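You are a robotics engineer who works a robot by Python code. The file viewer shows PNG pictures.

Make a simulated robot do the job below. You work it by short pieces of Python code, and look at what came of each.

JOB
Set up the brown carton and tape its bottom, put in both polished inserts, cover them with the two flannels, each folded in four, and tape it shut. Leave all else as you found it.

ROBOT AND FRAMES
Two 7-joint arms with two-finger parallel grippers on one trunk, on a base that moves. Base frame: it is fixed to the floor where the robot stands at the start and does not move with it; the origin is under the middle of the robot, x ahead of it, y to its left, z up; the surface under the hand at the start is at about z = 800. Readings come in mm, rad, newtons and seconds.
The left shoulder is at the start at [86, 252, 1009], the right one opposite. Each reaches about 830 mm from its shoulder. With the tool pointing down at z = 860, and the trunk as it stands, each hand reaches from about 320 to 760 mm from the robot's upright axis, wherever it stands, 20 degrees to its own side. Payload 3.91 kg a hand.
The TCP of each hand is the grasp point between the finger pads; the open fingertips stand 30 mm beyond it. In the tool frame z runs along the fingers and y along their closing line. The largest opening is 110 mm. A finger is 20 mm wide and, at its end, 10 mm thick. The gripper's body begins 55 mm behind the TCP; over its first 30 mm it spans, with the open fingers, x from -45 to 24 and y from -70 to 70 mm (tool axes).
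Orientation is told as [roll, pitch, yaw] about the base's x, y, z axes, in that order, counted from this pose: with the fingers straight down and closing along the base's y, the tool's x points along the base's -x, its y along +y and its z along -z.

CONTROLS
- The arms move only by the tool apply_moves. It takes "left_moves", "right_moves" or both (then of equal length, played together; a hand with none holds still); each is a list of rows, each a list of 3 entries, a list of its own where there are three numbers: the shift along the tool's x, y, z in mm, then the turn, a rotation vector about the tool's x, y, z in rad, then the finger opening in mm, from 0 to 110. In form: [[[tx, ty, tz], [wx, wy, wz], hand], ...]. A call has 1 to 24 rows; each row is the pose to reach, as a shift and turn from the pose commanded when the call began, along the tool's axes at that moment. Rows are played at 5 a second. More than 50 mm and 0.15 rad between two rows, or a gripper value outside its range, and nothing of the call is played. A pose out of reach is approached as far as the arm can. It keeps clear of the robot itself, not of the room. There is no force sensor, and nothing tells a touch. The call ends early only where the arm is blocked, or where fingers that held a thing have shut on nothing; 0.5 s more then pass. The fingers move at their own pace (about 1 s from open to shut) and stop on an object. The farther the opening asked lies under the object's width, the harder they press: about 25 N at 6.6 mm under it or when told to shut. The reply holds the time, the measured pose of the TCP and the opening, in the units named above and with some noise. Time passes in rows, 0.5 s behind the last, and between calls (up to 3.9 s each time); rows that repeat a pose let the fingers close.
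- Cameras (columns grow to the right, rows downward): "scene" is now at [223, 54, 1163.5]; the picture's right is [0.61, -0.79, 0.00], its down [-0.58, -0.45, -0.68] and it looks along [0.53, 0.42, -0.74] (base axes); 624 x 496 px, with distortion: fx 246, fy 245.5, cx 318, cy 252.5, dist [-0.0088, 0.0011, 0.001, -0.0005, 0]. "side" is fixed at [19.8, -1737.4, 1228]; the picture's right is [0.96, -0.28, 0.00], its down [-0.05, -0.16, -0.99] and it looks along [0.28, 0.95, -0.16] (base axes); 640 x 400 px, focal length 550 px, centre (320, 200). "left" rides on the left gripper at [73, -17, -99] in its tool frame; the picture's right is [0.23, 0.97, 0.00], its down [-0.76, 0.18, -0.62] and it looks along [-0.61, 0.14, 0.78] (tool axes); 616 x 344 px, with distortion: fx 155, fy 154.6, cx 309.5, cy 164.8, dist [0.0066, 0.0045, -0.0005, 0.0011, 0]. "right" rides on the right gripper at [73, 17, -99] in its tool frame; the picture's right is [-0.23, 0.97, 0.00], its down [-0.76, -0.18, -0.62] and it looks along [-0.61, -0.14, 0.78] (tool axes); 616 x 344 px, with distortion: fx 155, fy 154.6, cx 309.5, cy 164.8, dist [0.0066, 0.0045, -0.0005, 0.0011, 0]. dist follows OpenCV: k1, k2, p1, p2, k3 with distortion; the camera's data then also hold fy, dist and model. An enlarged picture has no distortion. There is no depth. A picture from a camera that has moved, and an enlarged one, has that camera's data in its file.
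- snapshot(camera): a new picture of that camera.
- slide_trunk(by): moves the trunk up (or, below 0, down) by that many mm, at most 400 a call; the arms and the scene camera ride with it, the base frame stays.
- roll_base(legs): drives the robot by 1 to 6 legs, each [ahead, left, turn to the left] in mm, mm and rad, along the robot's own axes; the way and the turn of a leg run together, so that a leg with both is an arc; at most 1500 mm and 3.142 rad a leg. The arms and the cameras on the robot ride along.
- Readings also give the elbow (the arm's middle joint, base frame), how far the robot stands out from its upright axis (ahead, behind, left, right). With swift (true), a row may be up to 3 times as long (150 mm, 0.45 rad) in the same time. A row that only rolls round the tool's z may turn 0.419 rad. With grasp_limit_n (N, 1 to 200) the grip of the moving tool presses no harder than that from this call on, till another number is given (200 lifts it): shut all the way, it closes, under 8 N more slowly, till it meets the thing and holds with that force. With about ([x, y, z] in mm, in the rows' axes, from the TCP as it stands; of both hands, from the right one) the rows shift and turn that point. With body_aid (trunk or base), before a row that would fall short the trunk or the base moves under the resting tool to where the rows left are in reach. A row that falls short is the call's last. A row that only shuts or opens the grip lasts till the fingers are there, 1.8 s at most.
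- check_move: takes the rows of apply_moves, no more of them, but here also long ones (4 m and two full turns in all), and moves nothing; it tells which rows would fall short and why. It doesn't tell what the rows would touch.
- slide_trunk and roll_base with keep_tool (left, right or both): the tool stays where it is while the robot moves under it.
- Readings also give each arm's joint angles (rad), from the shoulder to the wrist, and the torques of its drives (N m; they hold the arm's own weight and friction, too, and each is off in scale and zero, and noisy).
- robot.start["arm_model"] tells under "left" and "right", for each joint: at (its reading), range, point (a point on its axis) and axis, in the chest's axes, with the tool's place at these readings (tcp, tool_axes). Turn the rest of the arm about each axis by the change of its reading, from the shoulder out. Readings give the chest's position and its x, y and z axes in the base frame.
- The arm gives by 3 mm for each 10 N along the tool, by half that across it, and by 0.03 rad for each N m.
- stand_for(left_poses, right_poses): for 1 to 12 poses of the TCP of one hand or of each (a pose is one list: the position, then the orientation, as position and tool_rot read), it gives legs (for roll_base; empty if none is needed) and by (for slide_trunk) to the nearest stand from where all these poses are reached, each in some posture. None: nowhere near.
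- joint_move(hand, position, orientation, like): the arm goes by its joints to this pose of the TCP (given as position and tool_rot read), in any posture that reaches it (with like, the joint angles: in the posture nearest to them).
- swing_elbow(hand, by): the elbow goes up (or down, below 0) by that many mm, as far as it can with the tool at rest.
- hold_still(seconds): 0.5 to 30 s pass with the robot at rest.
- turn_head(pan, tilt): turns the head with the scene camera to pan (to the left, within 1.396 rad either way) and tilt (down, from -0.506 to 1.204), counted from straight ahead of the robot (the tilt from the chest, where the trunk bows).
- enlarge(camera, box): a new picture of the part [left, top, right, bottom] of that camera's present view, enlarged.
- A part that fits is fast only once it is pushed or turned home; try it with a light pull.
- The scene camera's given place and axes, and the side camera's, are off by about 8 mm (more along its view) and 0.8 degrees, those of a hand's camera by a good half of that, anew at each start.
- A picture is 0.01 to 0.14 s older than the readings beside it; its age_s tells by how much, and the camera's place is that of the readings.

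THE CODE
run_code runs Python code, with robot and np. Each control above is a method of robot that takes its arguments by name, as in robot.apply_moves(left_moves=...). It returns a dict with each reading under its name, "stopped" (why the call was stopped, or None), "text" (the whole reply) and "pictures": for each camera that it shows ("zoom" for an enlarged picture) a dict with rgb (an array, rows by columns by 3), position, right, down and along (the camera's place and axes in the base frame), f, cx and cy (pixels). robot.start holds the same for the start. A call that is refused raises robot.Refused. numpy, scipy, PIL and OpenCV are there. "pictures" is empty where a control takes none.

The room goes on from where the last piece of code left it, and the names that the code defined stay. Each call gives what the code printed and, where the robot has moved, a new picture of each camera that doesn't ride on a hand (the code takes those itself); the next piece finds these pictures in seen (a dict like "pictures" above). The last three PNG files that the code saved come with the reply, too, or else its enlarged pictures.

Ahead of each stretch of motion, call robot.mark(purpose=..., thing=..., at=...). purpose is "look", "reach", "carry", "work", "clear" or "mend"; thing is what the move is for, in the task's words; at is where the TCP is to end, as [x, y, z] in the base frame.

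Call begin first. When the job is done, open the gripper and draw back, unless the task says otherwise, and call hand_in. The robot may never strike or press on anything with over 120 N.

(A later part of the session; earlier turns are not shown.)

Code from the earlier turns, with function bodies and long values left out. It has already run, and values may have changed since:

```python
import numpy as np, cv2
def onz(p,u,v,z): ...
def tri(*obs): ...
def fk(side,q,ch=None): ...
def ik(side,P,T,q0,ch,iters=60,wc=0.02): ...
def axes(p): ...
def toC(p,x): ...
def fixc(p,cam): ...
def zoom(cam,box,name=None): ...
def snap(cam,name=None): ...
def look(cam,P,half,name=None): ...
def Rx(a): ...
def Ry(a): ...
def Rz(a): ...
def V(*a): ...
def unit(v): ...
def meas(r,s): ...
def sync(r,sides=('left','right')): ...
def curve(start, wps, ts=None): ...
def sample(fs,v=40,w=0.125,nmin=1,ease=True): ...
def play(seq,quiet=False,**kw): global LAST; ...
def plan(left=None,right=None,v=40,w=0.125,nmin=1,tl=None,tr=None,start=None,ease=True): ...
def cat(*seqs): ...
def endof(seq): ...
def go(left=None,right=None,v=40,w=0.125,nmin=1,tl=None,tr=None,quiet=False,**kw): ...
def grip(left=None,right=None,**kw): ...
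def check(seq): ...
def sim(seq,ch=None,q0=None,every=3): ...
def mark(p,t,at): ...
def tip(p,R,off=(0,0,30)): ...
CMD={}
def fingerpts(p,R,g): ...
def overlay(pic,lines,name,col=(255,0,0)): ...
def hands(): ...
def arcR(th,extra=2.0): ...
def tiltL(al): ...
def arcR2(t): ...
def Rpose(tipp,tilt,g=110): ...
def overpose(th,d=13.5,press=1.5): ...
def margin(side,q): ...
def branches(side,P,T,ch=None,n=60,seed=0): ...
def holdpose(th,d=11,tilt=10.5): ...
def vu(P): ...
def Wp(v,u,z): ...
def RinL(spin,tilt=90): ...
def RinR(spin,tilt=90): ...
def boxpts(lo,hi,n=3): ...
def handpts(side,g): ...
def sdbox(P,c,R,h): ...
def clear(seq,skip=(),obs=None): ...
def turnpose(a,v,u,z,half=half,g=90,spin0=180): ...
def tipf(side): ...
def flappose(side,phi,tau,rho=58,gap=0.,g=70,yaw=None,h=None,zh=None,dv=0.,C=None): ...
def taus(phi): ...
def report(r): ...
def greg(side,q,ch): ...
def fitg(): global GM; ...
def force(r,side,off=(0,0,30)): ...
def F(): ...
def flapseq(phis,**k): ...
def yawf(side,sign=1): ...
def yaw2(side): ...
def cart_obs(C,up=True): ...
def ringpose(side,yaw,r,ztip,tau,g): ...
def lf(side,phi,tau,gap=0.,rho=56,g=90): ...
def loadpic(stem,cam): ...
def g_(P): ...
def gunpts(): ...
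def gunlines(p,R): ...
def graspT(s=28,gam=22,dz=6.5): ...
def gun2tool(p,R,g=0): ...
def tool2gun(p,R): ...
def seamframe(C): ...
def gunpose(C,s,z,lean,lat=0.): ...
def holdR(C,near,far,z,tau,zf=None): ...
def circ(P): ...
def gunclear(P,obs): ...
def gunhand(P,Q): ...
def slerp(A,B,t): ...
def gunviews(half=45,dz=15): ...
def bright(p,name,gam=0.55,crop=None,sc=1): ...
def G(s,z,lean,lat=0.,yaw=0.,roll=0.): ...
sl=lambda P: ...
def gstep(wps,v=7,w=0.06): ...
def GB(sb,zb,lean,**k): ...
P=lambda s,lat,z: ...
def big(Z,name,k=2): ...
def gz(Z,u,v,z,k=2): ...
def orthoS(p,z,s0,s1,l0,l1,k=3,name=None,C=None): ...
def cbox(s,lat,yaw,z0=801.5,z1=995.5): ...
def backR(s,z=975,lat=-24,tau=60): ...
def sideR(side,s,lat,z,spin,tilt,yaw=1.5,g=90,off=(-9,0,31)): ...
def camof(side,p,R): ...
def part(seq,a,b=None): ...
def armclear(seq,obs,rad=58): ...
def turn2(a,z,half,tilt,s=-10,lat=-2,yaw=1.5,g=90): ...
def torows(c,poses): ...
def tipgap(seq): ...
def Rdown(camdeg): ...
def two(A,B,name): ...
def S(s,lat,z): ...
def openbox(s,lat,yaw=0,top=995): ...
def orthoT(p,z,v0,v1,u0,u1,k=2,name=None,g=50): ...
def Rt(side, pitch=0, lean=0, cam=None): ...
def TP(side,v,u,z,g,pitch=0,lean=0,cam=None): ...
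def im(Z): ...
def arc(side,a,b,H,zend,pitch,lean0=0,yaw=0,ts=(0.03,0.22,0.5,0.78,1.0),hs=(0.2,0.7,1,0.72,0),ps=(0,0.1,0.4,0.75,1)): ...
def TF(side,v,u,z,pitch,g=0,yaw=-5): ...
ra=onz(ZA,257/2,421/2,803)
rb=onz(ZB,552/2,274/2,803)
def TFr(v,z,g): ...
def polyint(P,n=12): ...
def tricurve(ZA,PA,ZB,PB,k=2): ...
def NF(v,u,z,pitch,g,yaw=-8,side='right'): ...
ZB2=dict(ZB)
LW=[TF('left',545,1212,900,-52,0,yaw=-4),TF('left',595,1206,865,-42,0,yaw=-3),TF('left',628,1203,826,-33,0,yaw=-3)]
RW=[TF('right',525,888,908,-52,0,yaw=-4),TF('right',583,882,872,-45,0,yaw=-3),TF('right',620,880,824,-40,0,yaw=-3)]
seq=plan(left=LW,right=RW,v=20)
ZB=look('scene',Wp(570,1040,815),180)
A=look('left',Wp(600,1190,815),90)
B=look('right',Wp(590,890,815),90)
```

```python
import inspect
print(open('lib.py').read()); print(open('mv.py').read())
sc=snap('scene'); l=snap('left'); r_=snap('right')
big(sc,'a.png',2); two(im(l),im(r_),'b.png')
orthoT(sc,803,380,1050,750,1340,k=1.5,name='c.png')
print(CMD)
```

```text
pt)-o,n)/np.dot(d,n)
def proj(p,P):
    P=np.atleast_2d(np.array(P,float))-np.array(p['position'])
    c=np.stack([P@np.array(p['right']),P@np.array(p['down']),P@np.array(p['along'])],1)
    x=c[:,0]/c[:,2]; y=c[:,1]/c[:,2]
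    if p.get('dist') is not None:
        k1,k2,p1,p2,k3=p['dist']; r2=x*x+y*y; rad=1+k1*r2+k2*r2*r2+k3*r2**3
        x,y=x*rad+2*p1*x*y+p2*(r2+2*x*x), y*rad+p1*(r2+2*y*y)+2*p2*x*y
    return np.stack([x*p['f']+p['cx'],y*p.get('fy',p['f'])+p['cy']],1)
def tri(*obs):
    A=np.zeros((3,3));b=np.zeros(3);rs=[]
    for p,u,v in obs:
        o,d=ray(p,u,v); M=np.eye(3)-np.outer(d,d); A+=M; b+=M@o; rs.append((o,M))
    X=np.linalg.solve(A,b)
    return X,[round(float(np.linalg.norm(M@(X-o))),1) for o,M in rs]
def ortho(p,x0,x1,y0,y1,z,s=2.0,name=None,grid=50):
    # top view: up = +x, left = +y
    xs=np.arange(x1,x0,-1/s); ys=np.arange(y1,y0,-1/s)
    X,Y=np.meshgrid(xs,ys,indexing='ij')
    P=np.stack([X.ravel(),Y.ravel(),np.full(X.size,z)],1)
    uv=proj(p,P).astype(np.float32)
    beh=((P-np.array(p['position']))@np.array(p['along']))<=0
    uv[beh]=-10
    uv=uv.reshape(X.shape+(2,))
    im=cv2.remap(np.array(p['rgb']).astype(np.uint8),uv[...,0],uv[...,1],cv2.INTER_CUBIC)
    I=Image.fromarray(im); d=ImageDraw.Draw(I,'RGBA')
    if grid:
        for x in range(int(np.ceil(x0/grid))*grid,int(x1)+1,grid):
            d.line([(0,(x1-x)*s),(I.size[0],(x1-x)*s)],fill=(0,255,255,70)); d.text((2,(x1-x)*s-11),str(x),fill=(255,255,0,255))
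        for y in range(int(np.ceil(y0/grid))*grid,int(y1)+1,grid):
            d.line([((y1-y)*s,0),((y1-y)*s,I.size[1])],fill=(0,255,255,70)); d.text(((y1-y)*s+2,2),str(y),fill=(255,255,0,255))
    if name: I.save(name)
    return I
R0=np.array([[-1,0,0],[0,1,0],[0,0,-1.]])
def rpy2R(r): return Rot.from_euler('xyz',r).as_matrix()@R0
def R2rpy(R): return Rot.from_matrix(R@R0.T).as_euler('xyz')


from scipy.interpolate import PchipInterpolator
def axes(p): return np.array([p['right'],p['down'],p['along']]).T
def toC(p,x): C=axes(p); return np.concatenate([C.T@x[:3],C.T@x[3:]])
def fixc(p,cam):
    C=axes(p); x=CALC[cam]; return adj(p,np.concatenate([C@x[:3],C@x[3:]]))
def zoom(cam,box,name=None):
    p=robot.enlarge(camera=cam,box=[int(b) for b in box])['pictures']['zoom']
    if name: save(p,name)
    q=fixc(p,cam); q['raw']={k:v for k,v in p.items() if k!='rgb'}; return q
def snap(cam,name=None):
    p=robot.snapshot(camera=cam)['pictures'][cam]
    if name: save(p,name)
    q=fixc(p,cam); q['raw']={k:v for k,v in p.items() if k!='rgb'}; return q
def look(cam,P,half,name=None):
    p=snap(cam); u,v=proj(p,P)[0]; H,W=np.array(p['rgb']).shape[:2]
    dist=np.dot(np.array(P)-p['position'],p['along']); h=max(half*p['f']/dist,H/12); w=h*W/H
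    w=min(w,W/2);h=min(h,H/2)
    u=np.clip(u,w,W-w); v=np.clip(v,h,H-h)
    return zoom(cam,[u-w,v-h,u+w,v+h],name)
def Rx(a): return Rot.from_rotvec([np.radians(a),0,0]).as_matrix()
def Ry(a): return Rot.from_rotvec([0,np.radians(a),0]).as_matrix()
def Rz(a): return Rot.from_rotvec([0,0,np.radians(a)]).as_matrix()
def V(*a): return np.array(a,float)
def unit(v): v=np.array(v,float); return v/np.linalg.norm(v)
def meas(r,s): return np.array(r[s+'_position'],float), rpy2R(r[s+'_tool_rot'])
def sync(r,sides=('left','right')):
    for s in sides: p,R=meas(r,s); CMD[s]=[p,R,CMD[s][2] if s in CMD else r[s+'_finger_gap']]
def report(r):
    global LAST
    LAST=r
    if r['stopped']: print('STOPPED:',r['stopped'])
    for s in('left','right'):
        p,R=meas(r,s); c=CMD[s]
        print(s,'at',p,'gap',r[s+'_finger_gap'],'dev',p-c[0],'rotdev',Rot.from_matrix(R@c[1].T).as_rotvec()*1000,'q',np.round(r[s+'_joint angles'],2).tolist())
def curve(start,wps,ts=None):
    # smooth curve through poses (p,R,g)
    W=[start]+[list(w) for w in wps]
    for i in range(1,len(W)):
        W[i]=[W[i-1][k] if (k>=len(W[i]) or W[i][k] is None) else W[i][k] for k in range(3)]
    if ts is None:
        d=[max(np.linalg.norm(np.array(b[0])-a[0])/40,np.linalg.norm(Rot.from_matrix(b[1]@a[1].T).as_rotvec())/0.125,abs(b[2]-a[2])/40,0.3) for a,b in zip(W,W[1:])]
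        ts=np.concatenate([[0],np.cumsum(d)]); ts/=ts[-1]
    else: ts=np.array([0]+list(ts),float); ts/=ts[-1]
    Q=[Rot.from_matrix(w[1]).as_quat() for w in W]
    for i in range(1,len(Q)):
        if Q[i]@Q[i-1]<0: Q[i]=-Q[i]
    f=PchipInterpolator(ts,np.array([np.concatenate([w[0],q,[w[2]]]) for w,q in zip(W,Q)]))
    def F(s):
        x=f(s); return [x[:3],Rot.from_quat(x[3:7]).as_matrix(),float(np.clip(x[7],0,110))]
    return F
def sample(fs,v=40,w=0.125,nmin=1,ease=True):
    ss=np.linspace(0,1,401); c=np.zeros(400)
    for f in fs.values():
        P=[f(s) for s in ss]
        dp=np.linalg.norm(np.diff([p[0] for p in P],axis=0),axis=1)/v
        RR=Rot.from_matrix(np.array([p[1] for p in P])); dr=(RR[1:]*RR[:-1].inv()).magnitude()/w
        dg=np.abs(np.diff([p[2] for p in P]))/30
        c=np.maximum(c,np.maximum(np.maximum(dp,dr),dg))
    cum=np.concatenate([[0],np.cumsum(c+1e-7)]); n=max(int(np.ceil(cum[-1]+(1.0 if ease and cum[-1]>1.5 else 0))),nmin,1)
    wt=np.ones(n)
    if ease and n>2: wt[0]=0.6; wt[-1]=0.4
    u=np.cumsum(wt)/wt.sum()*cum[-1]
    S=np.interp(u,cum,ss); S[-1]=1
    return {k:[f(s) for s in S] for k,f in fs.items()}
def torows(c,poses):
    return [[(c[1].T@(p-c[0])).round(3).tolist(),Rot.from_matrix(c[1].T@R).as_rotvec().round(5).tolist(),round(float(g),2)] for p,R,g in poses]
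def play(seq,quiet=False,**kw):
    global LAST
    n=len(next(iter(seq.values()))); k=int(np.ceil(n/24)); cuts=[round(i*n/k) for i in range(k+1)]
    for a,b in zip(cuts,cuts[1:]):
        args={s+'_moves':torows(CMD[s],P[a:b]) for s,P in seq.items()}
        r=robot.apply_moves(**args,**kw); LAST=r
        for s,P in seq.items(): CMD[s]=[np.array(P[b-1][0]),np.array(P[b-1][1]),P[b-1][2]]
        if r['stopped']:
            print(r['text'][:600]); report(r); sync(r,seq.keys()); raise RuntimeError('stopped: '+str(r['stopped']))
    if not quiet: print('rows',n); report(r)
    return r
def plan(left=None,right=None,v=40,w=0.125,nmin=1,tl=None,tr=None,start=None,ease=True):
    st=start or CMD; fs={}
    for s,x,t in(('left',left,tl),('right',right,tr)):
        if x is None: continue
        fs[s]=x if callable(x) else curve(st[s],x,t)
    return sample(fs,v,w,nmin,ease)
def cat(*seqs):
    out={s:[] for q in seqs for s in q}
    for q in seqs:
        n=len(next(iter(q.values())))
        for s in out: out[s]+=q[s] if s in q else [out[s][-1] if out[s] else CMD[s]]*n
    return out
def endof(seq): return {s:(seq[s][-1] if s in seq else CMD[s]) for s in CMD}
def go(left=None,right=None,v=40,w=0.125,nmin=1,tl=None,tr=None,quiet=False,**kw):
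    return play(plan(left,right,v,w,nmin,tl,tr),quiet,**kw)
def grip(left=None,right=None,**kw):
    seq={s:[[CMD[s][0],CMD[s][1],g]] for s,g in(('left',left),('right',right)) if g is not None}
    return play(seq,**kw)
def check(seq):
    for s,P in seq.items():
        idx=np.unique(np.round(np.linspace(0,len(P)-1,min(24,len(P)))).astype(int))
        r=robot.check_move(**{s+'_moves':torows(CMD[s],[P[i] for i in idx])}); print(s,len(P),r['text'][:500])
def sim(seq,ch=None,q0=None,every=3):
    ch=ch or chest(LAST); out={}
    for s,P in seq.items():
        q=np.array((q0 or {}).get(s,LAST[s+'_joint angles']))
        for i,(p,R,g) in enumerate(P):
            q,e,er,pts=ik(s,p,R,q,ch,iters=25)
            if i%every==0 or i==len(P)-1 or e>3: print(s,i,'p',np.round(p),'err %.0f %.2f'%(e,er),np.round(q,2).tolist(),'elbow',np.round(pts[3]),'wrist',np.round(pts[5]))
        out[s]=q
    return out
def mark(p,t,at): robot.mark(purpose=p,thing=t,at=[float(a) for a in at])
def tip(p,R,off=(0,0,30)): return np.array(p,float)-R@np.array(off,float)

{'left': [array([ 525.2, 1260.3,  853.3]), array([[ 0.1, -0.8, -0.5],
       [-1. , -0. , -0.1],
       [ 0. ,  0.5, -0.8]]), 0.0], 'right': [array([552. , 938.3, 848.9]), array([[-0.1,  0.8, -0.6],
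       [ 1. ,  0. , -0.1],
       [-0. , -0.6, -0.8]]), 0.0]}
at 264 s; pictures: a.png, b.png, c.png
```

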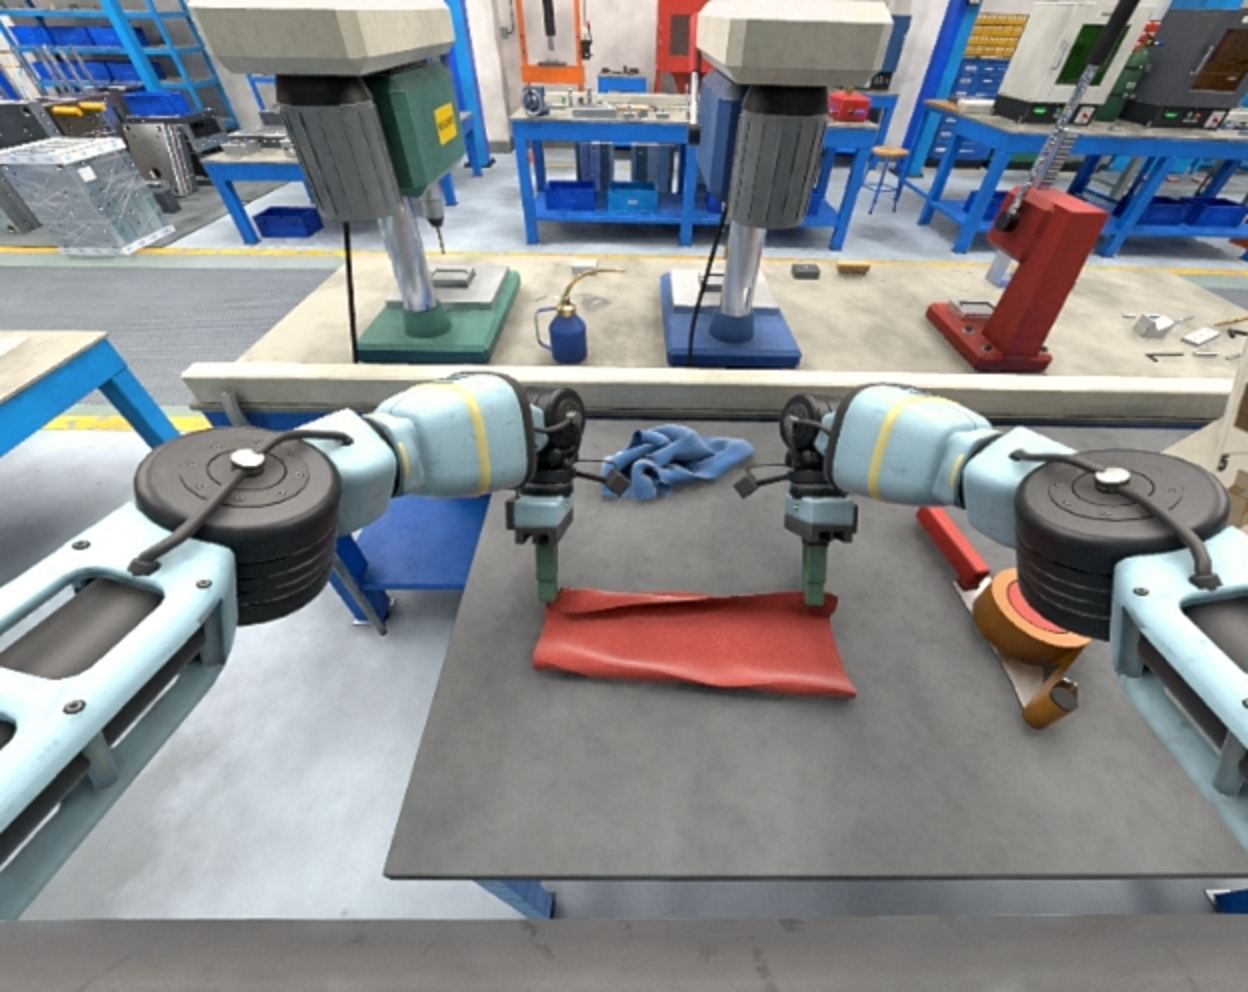

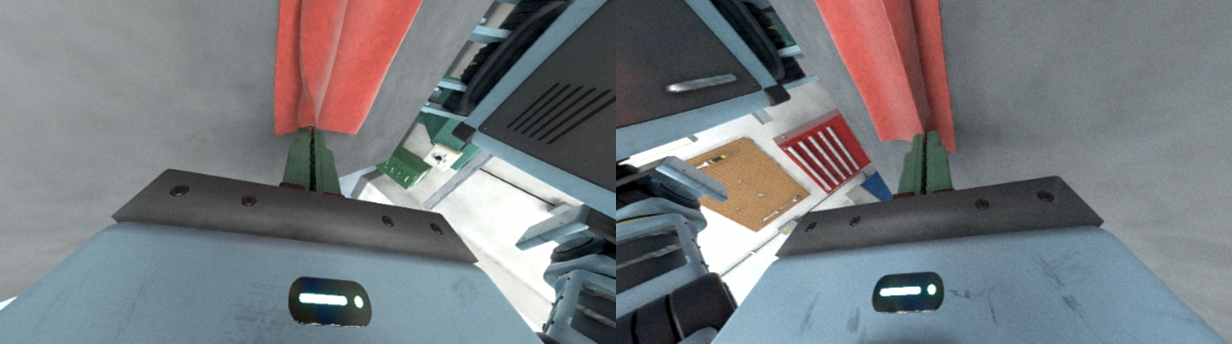

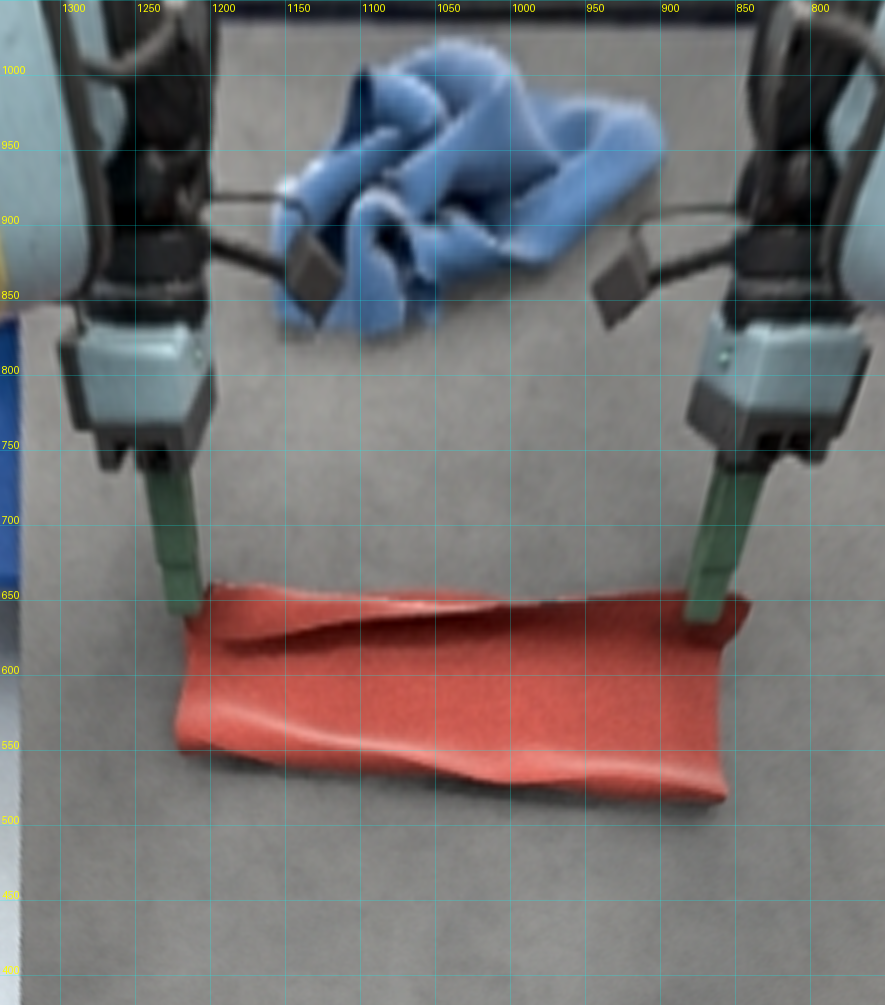

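```python
Zl=zoom('left',[220,0,460,170]); Zr=zoom('right',[160,0,400,170])
big(Zl,'a.png',2); big(Zr,'b.png',2)
Zs=zoom('scene',[255,270,440,370]); big(Zs,'c.png',2)
print(np.array(Zl['rgb']).shape)
```

```text
(346, 616, 3)
at 264 s; pictures: a.png, b.png, c.png
```

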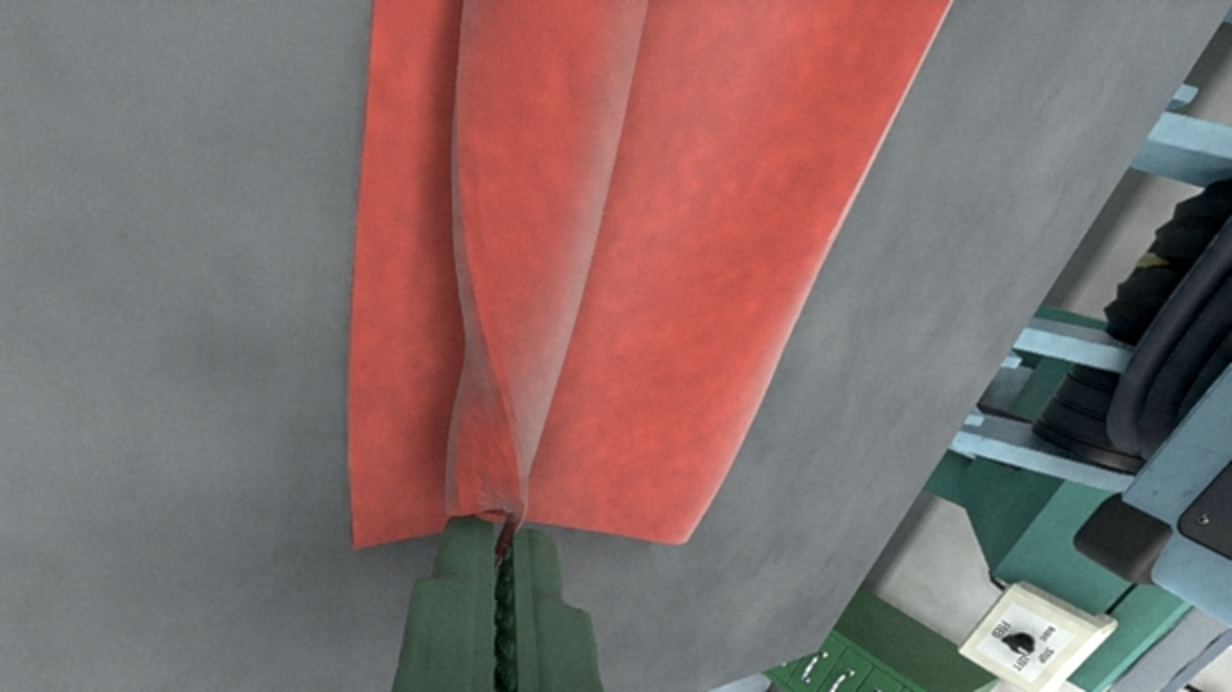

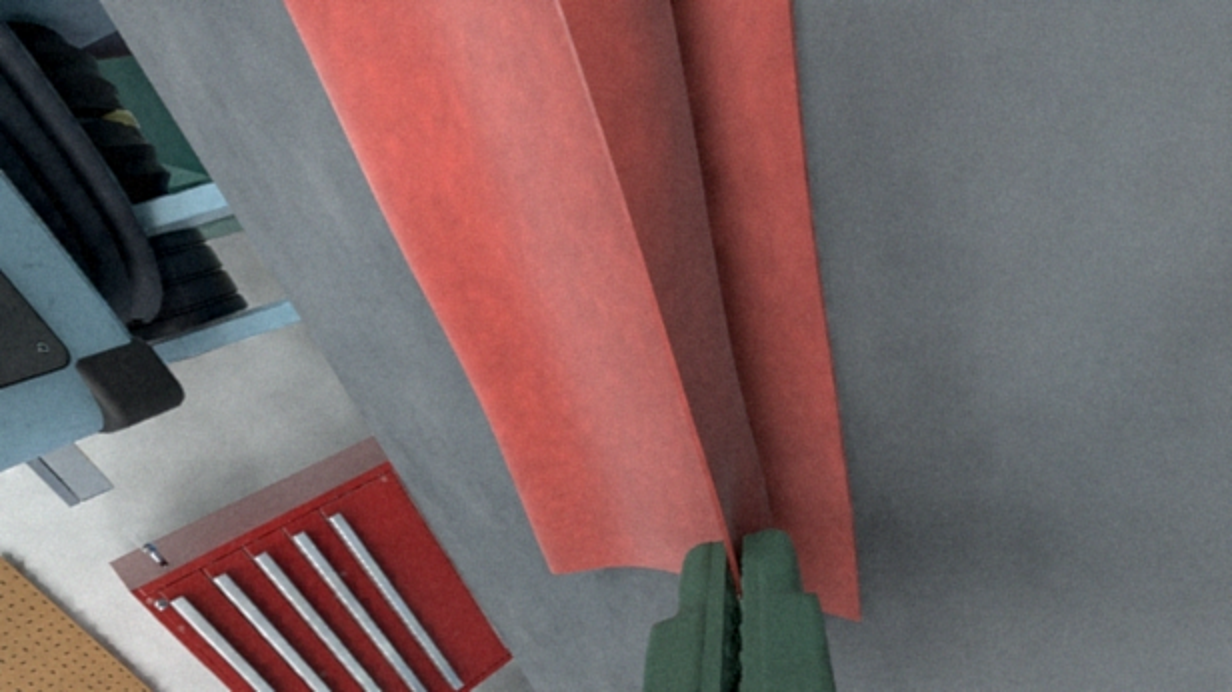

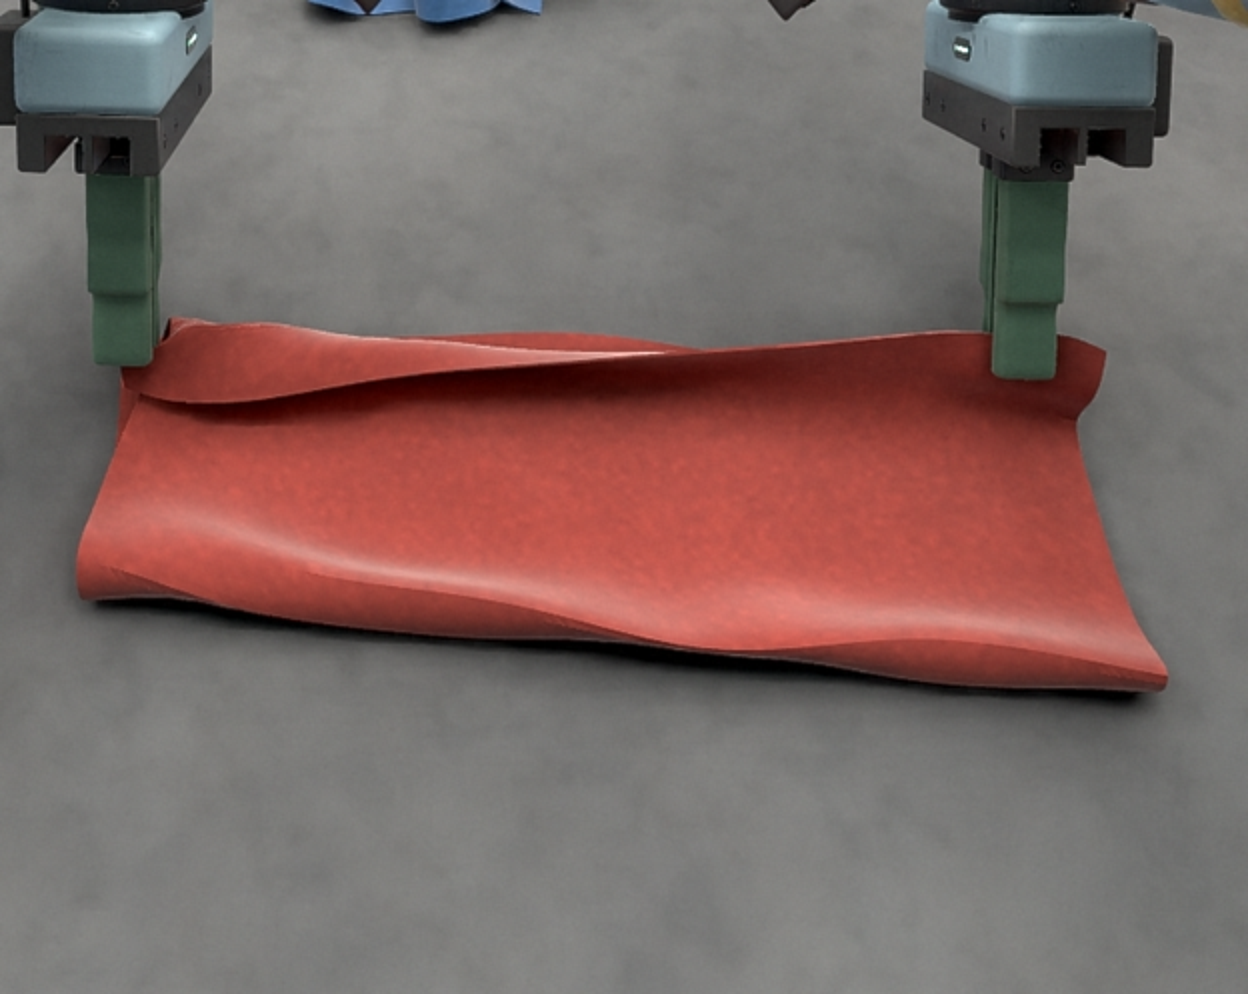

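```python
mark('mend','pink flannel',CMD['left'][0])
grip(left=18)
Zl=zoom('left',[220,0,460,170]); big(Zl,'a.png',2)
Zs=zoom('scene',[255,270,440,370]); big(Zs,'c.png',2)
Zs2=zoom('scene',[255,275,345,345]); big(Zs2,'b.png',2)
```

```text
rows 1
left at [ 525.2 1261.2  853. ] gap 18.2 dev [-0.   0.9 -0.3] rotdev [ 0.7 -3.3  2.5] q [1.9, 0.05, -1.99, 0.68, -0.98, 1.7, -1.05]
right at [551.6 938.3 848.9] gap 2.0 dev [-0.4 -0.   0. ] rotdev [ 0.3  5.6 -2. ] q [1.88, 0.25, -2.03, 0.67, -0.99, 1.84, -1.15]
at 264 s; pictures: scene, side, a.png, c.png, b.png
```

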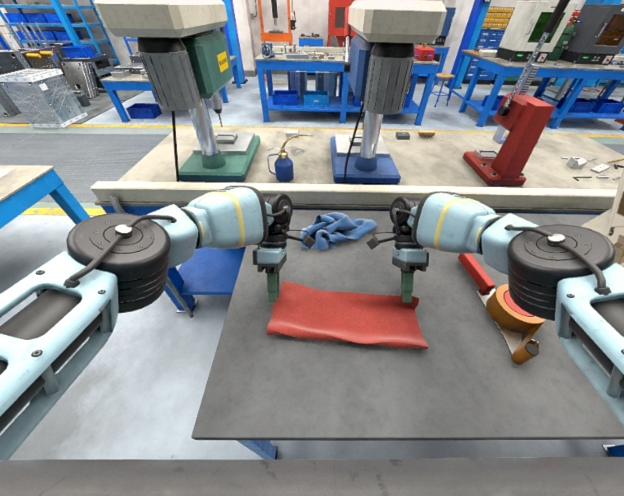

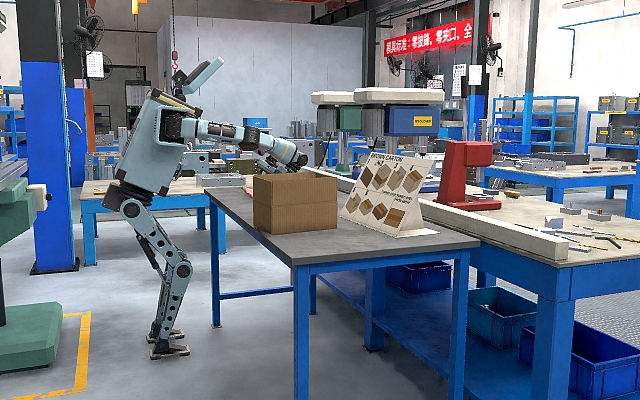

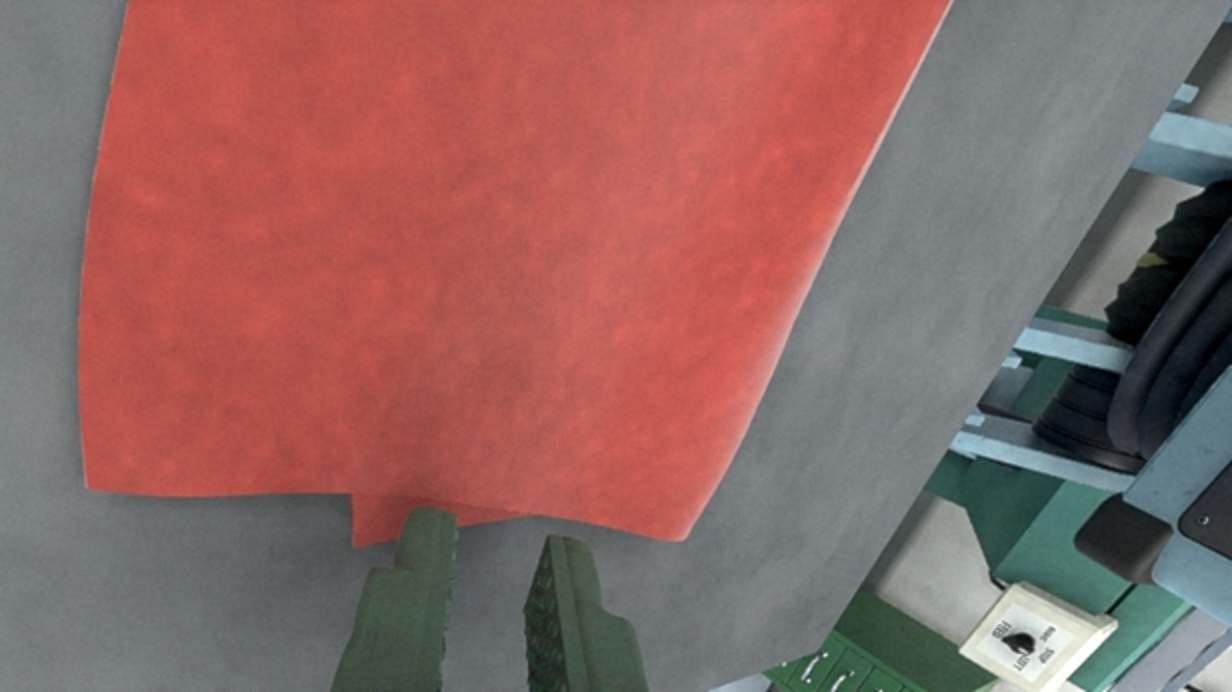

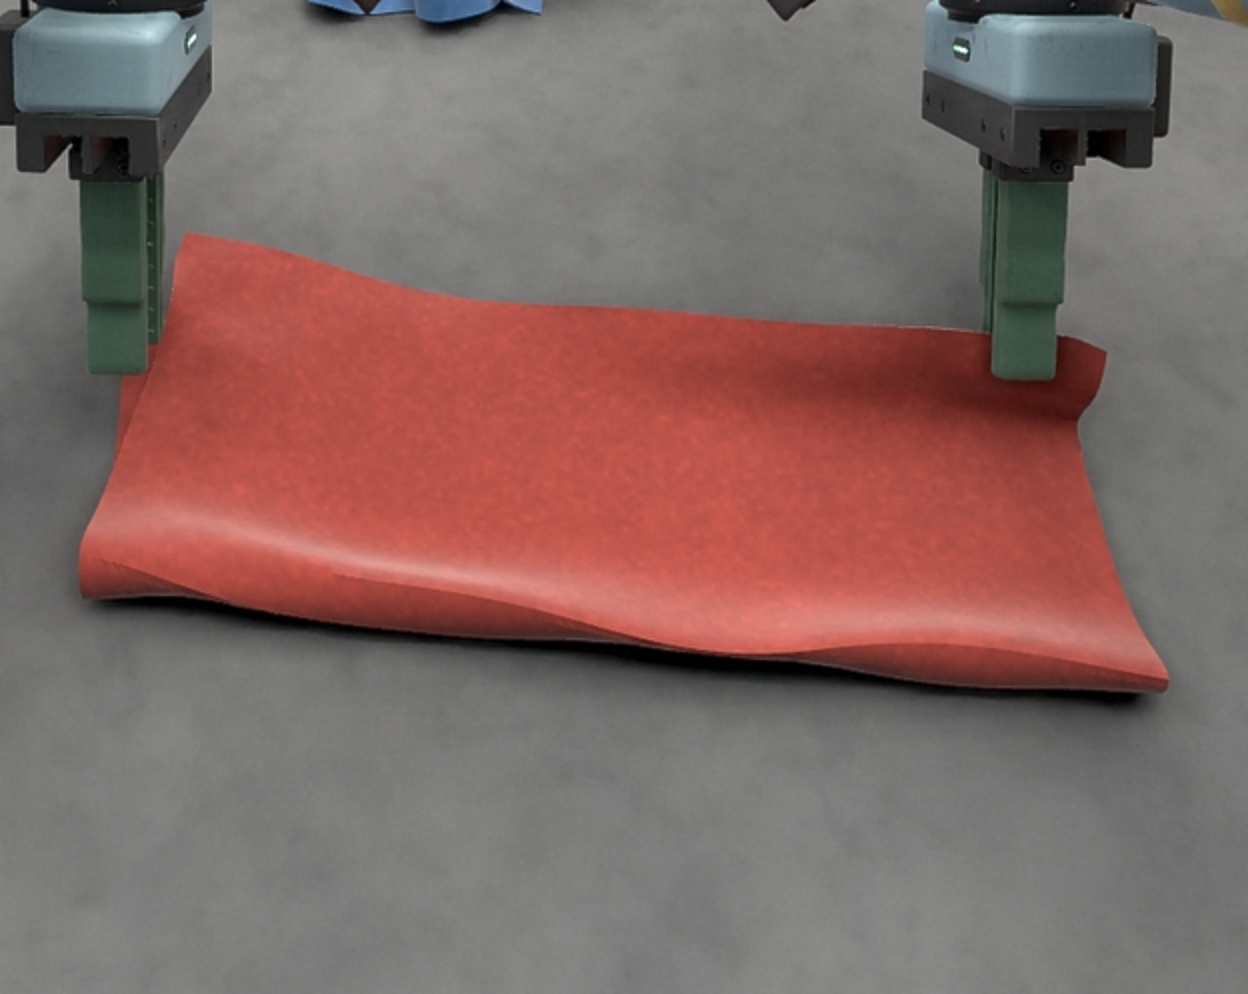

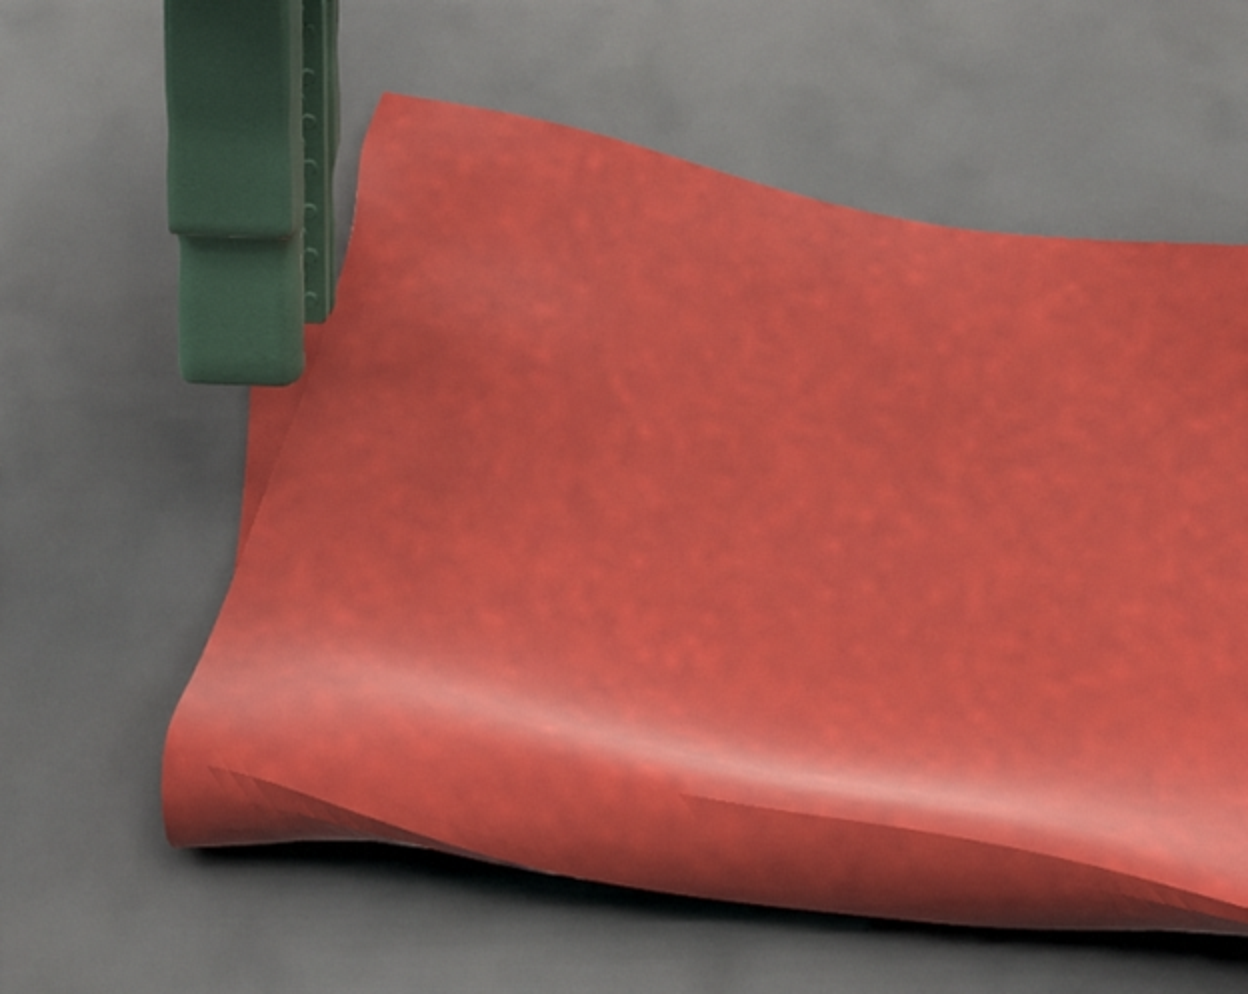

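```python
X,res=tri((Zl,87/2,488/2),(Zs2,385/2,94/2)); print(vu(X),res)
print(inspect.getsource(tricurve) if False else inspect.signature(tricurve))
# bottom corner, main fold left end
for px in [(354,546),(685,541)]:
    print(vu(onz(Zl,px[0]/2,px[1]/2,803)), vu(onz(Zl,px[0]/2,px[1]/2,812)))
for z in (803,810,817,824): print(z, vu(onz(Zl,87/2,488/2,z)), vu(onz(Zs2,385/2,94/2,z)))
print(vu(onz(Zs2,165/2,800/2,808)), vu(onz(Zs2,178/2,846/2,803)))
print(ra-rb)
l=snap('left'); r_=snap('right'); sc=snap('scene')
two(orthoT(l,803,480,760,820,1260,k=1.4),orthoT(r_,803,480,760,820,1260,k=1.4),'a.png')
Zr=zoom('right',[160,0,400,170]); big(Zr,'b.png',2)
orthoT(Zs,803,480,760,820,1260,k=2.5,name='c.png')
```

```text
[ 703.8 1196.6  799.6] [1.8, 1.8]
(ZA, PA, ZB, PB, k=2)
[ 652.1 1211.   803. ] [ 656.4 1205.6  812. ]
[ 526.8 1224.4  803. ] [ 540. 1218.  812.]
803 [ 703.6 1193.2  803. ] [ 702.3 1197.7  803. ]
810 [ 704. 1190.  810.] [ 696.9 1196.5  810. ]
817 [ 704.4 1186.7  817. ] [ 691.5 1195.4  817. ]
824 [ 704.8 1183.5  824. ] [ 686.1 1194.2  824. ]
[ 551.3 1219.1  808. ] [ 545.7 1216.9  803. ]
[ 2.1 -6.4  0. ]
at 264 s; pictures: a.png, b.png, c.png
```

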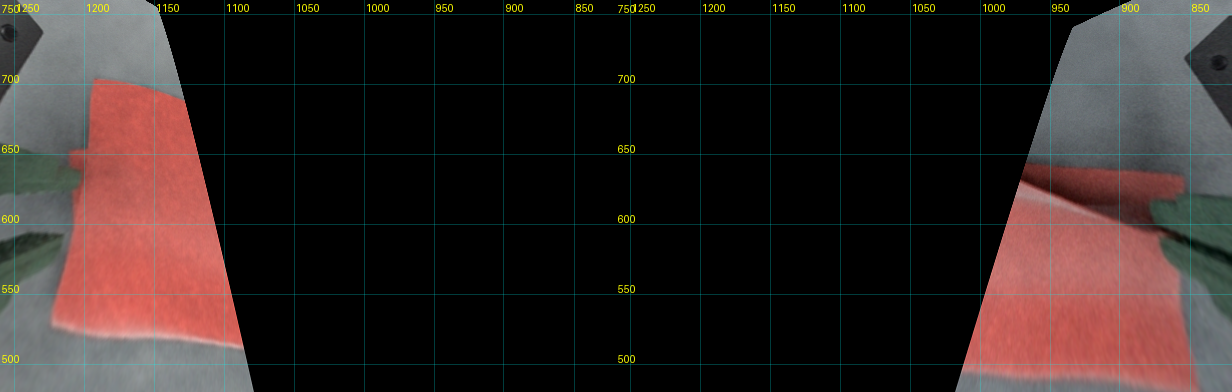

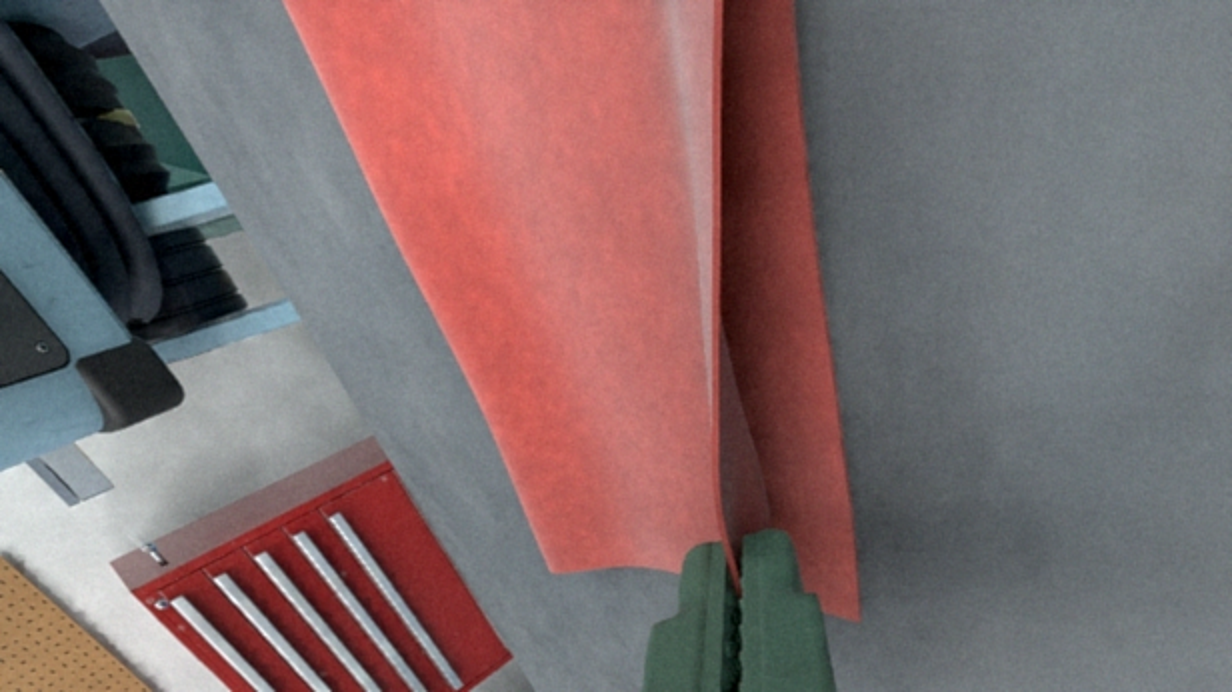

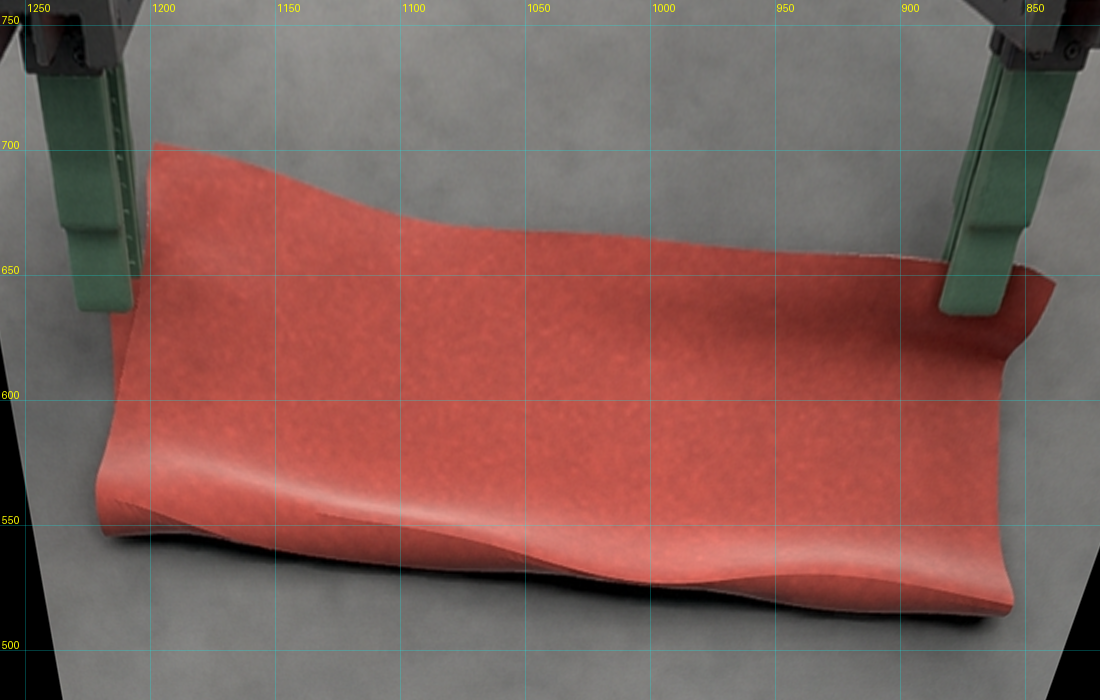

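```python
mark('mend','pink flannel',TF('right',535,915,850,0,44,yaw=-3)[0])
seq=plan(left=[TF('left',624,1203,840,-28,22,yaw=-3),TF('left',600,1185,858,-15,35,yaw=-3),TF('left',560,1150,850,0,46,yaw=-3)],
         right=[TF('right',622,880,826,-40,20,yaw=-3),TF('right',640,880,852,-35,24,yaw=-3),TF('right',600,895,868,-18,36,yaw=-3),TF('right',535,915,850,0,44,yaw=-3)],tr=[1.2,2.4,4,6],tl=[1.5,3.5,6],nmin=8)
check(seq)
play(seq)
l=snap('left'); r_=snap('right')
Zl=zoom('left',[160,0,460,170]); Zr=zoom('right',[160,0,460,170])
big(Zl,'a.png',2); big(Zr,'b.png',2)
Zs=zoom('scene',[255,270,440,370]); orthoT(Zs,803,480,760,820,1260,k=2.5,name='c.png')
```

```text
left 8 every row is in reach
right 8 every row is in reach
rows 8
left at [ 444.6 1199.9  882.7] gap 45.0 dev [-0.5  0.7  0.2] rotdev [-3.2  4.9  2.8] q [2.25, 0.24, -2.12, 1.75, -1.39, 1.05, -0.22]
right at [442.9 963.2 883.4] gap 43.0 dev [-0.3  0.4  0.9] rotdev [-2.1  1.9  1.4] q [2.3, 0.67, -2.19, 2.04, -1.55, 1.09, -0.23]
at 266 s; pictures: scene, side, a.png, b.png, c.png
```

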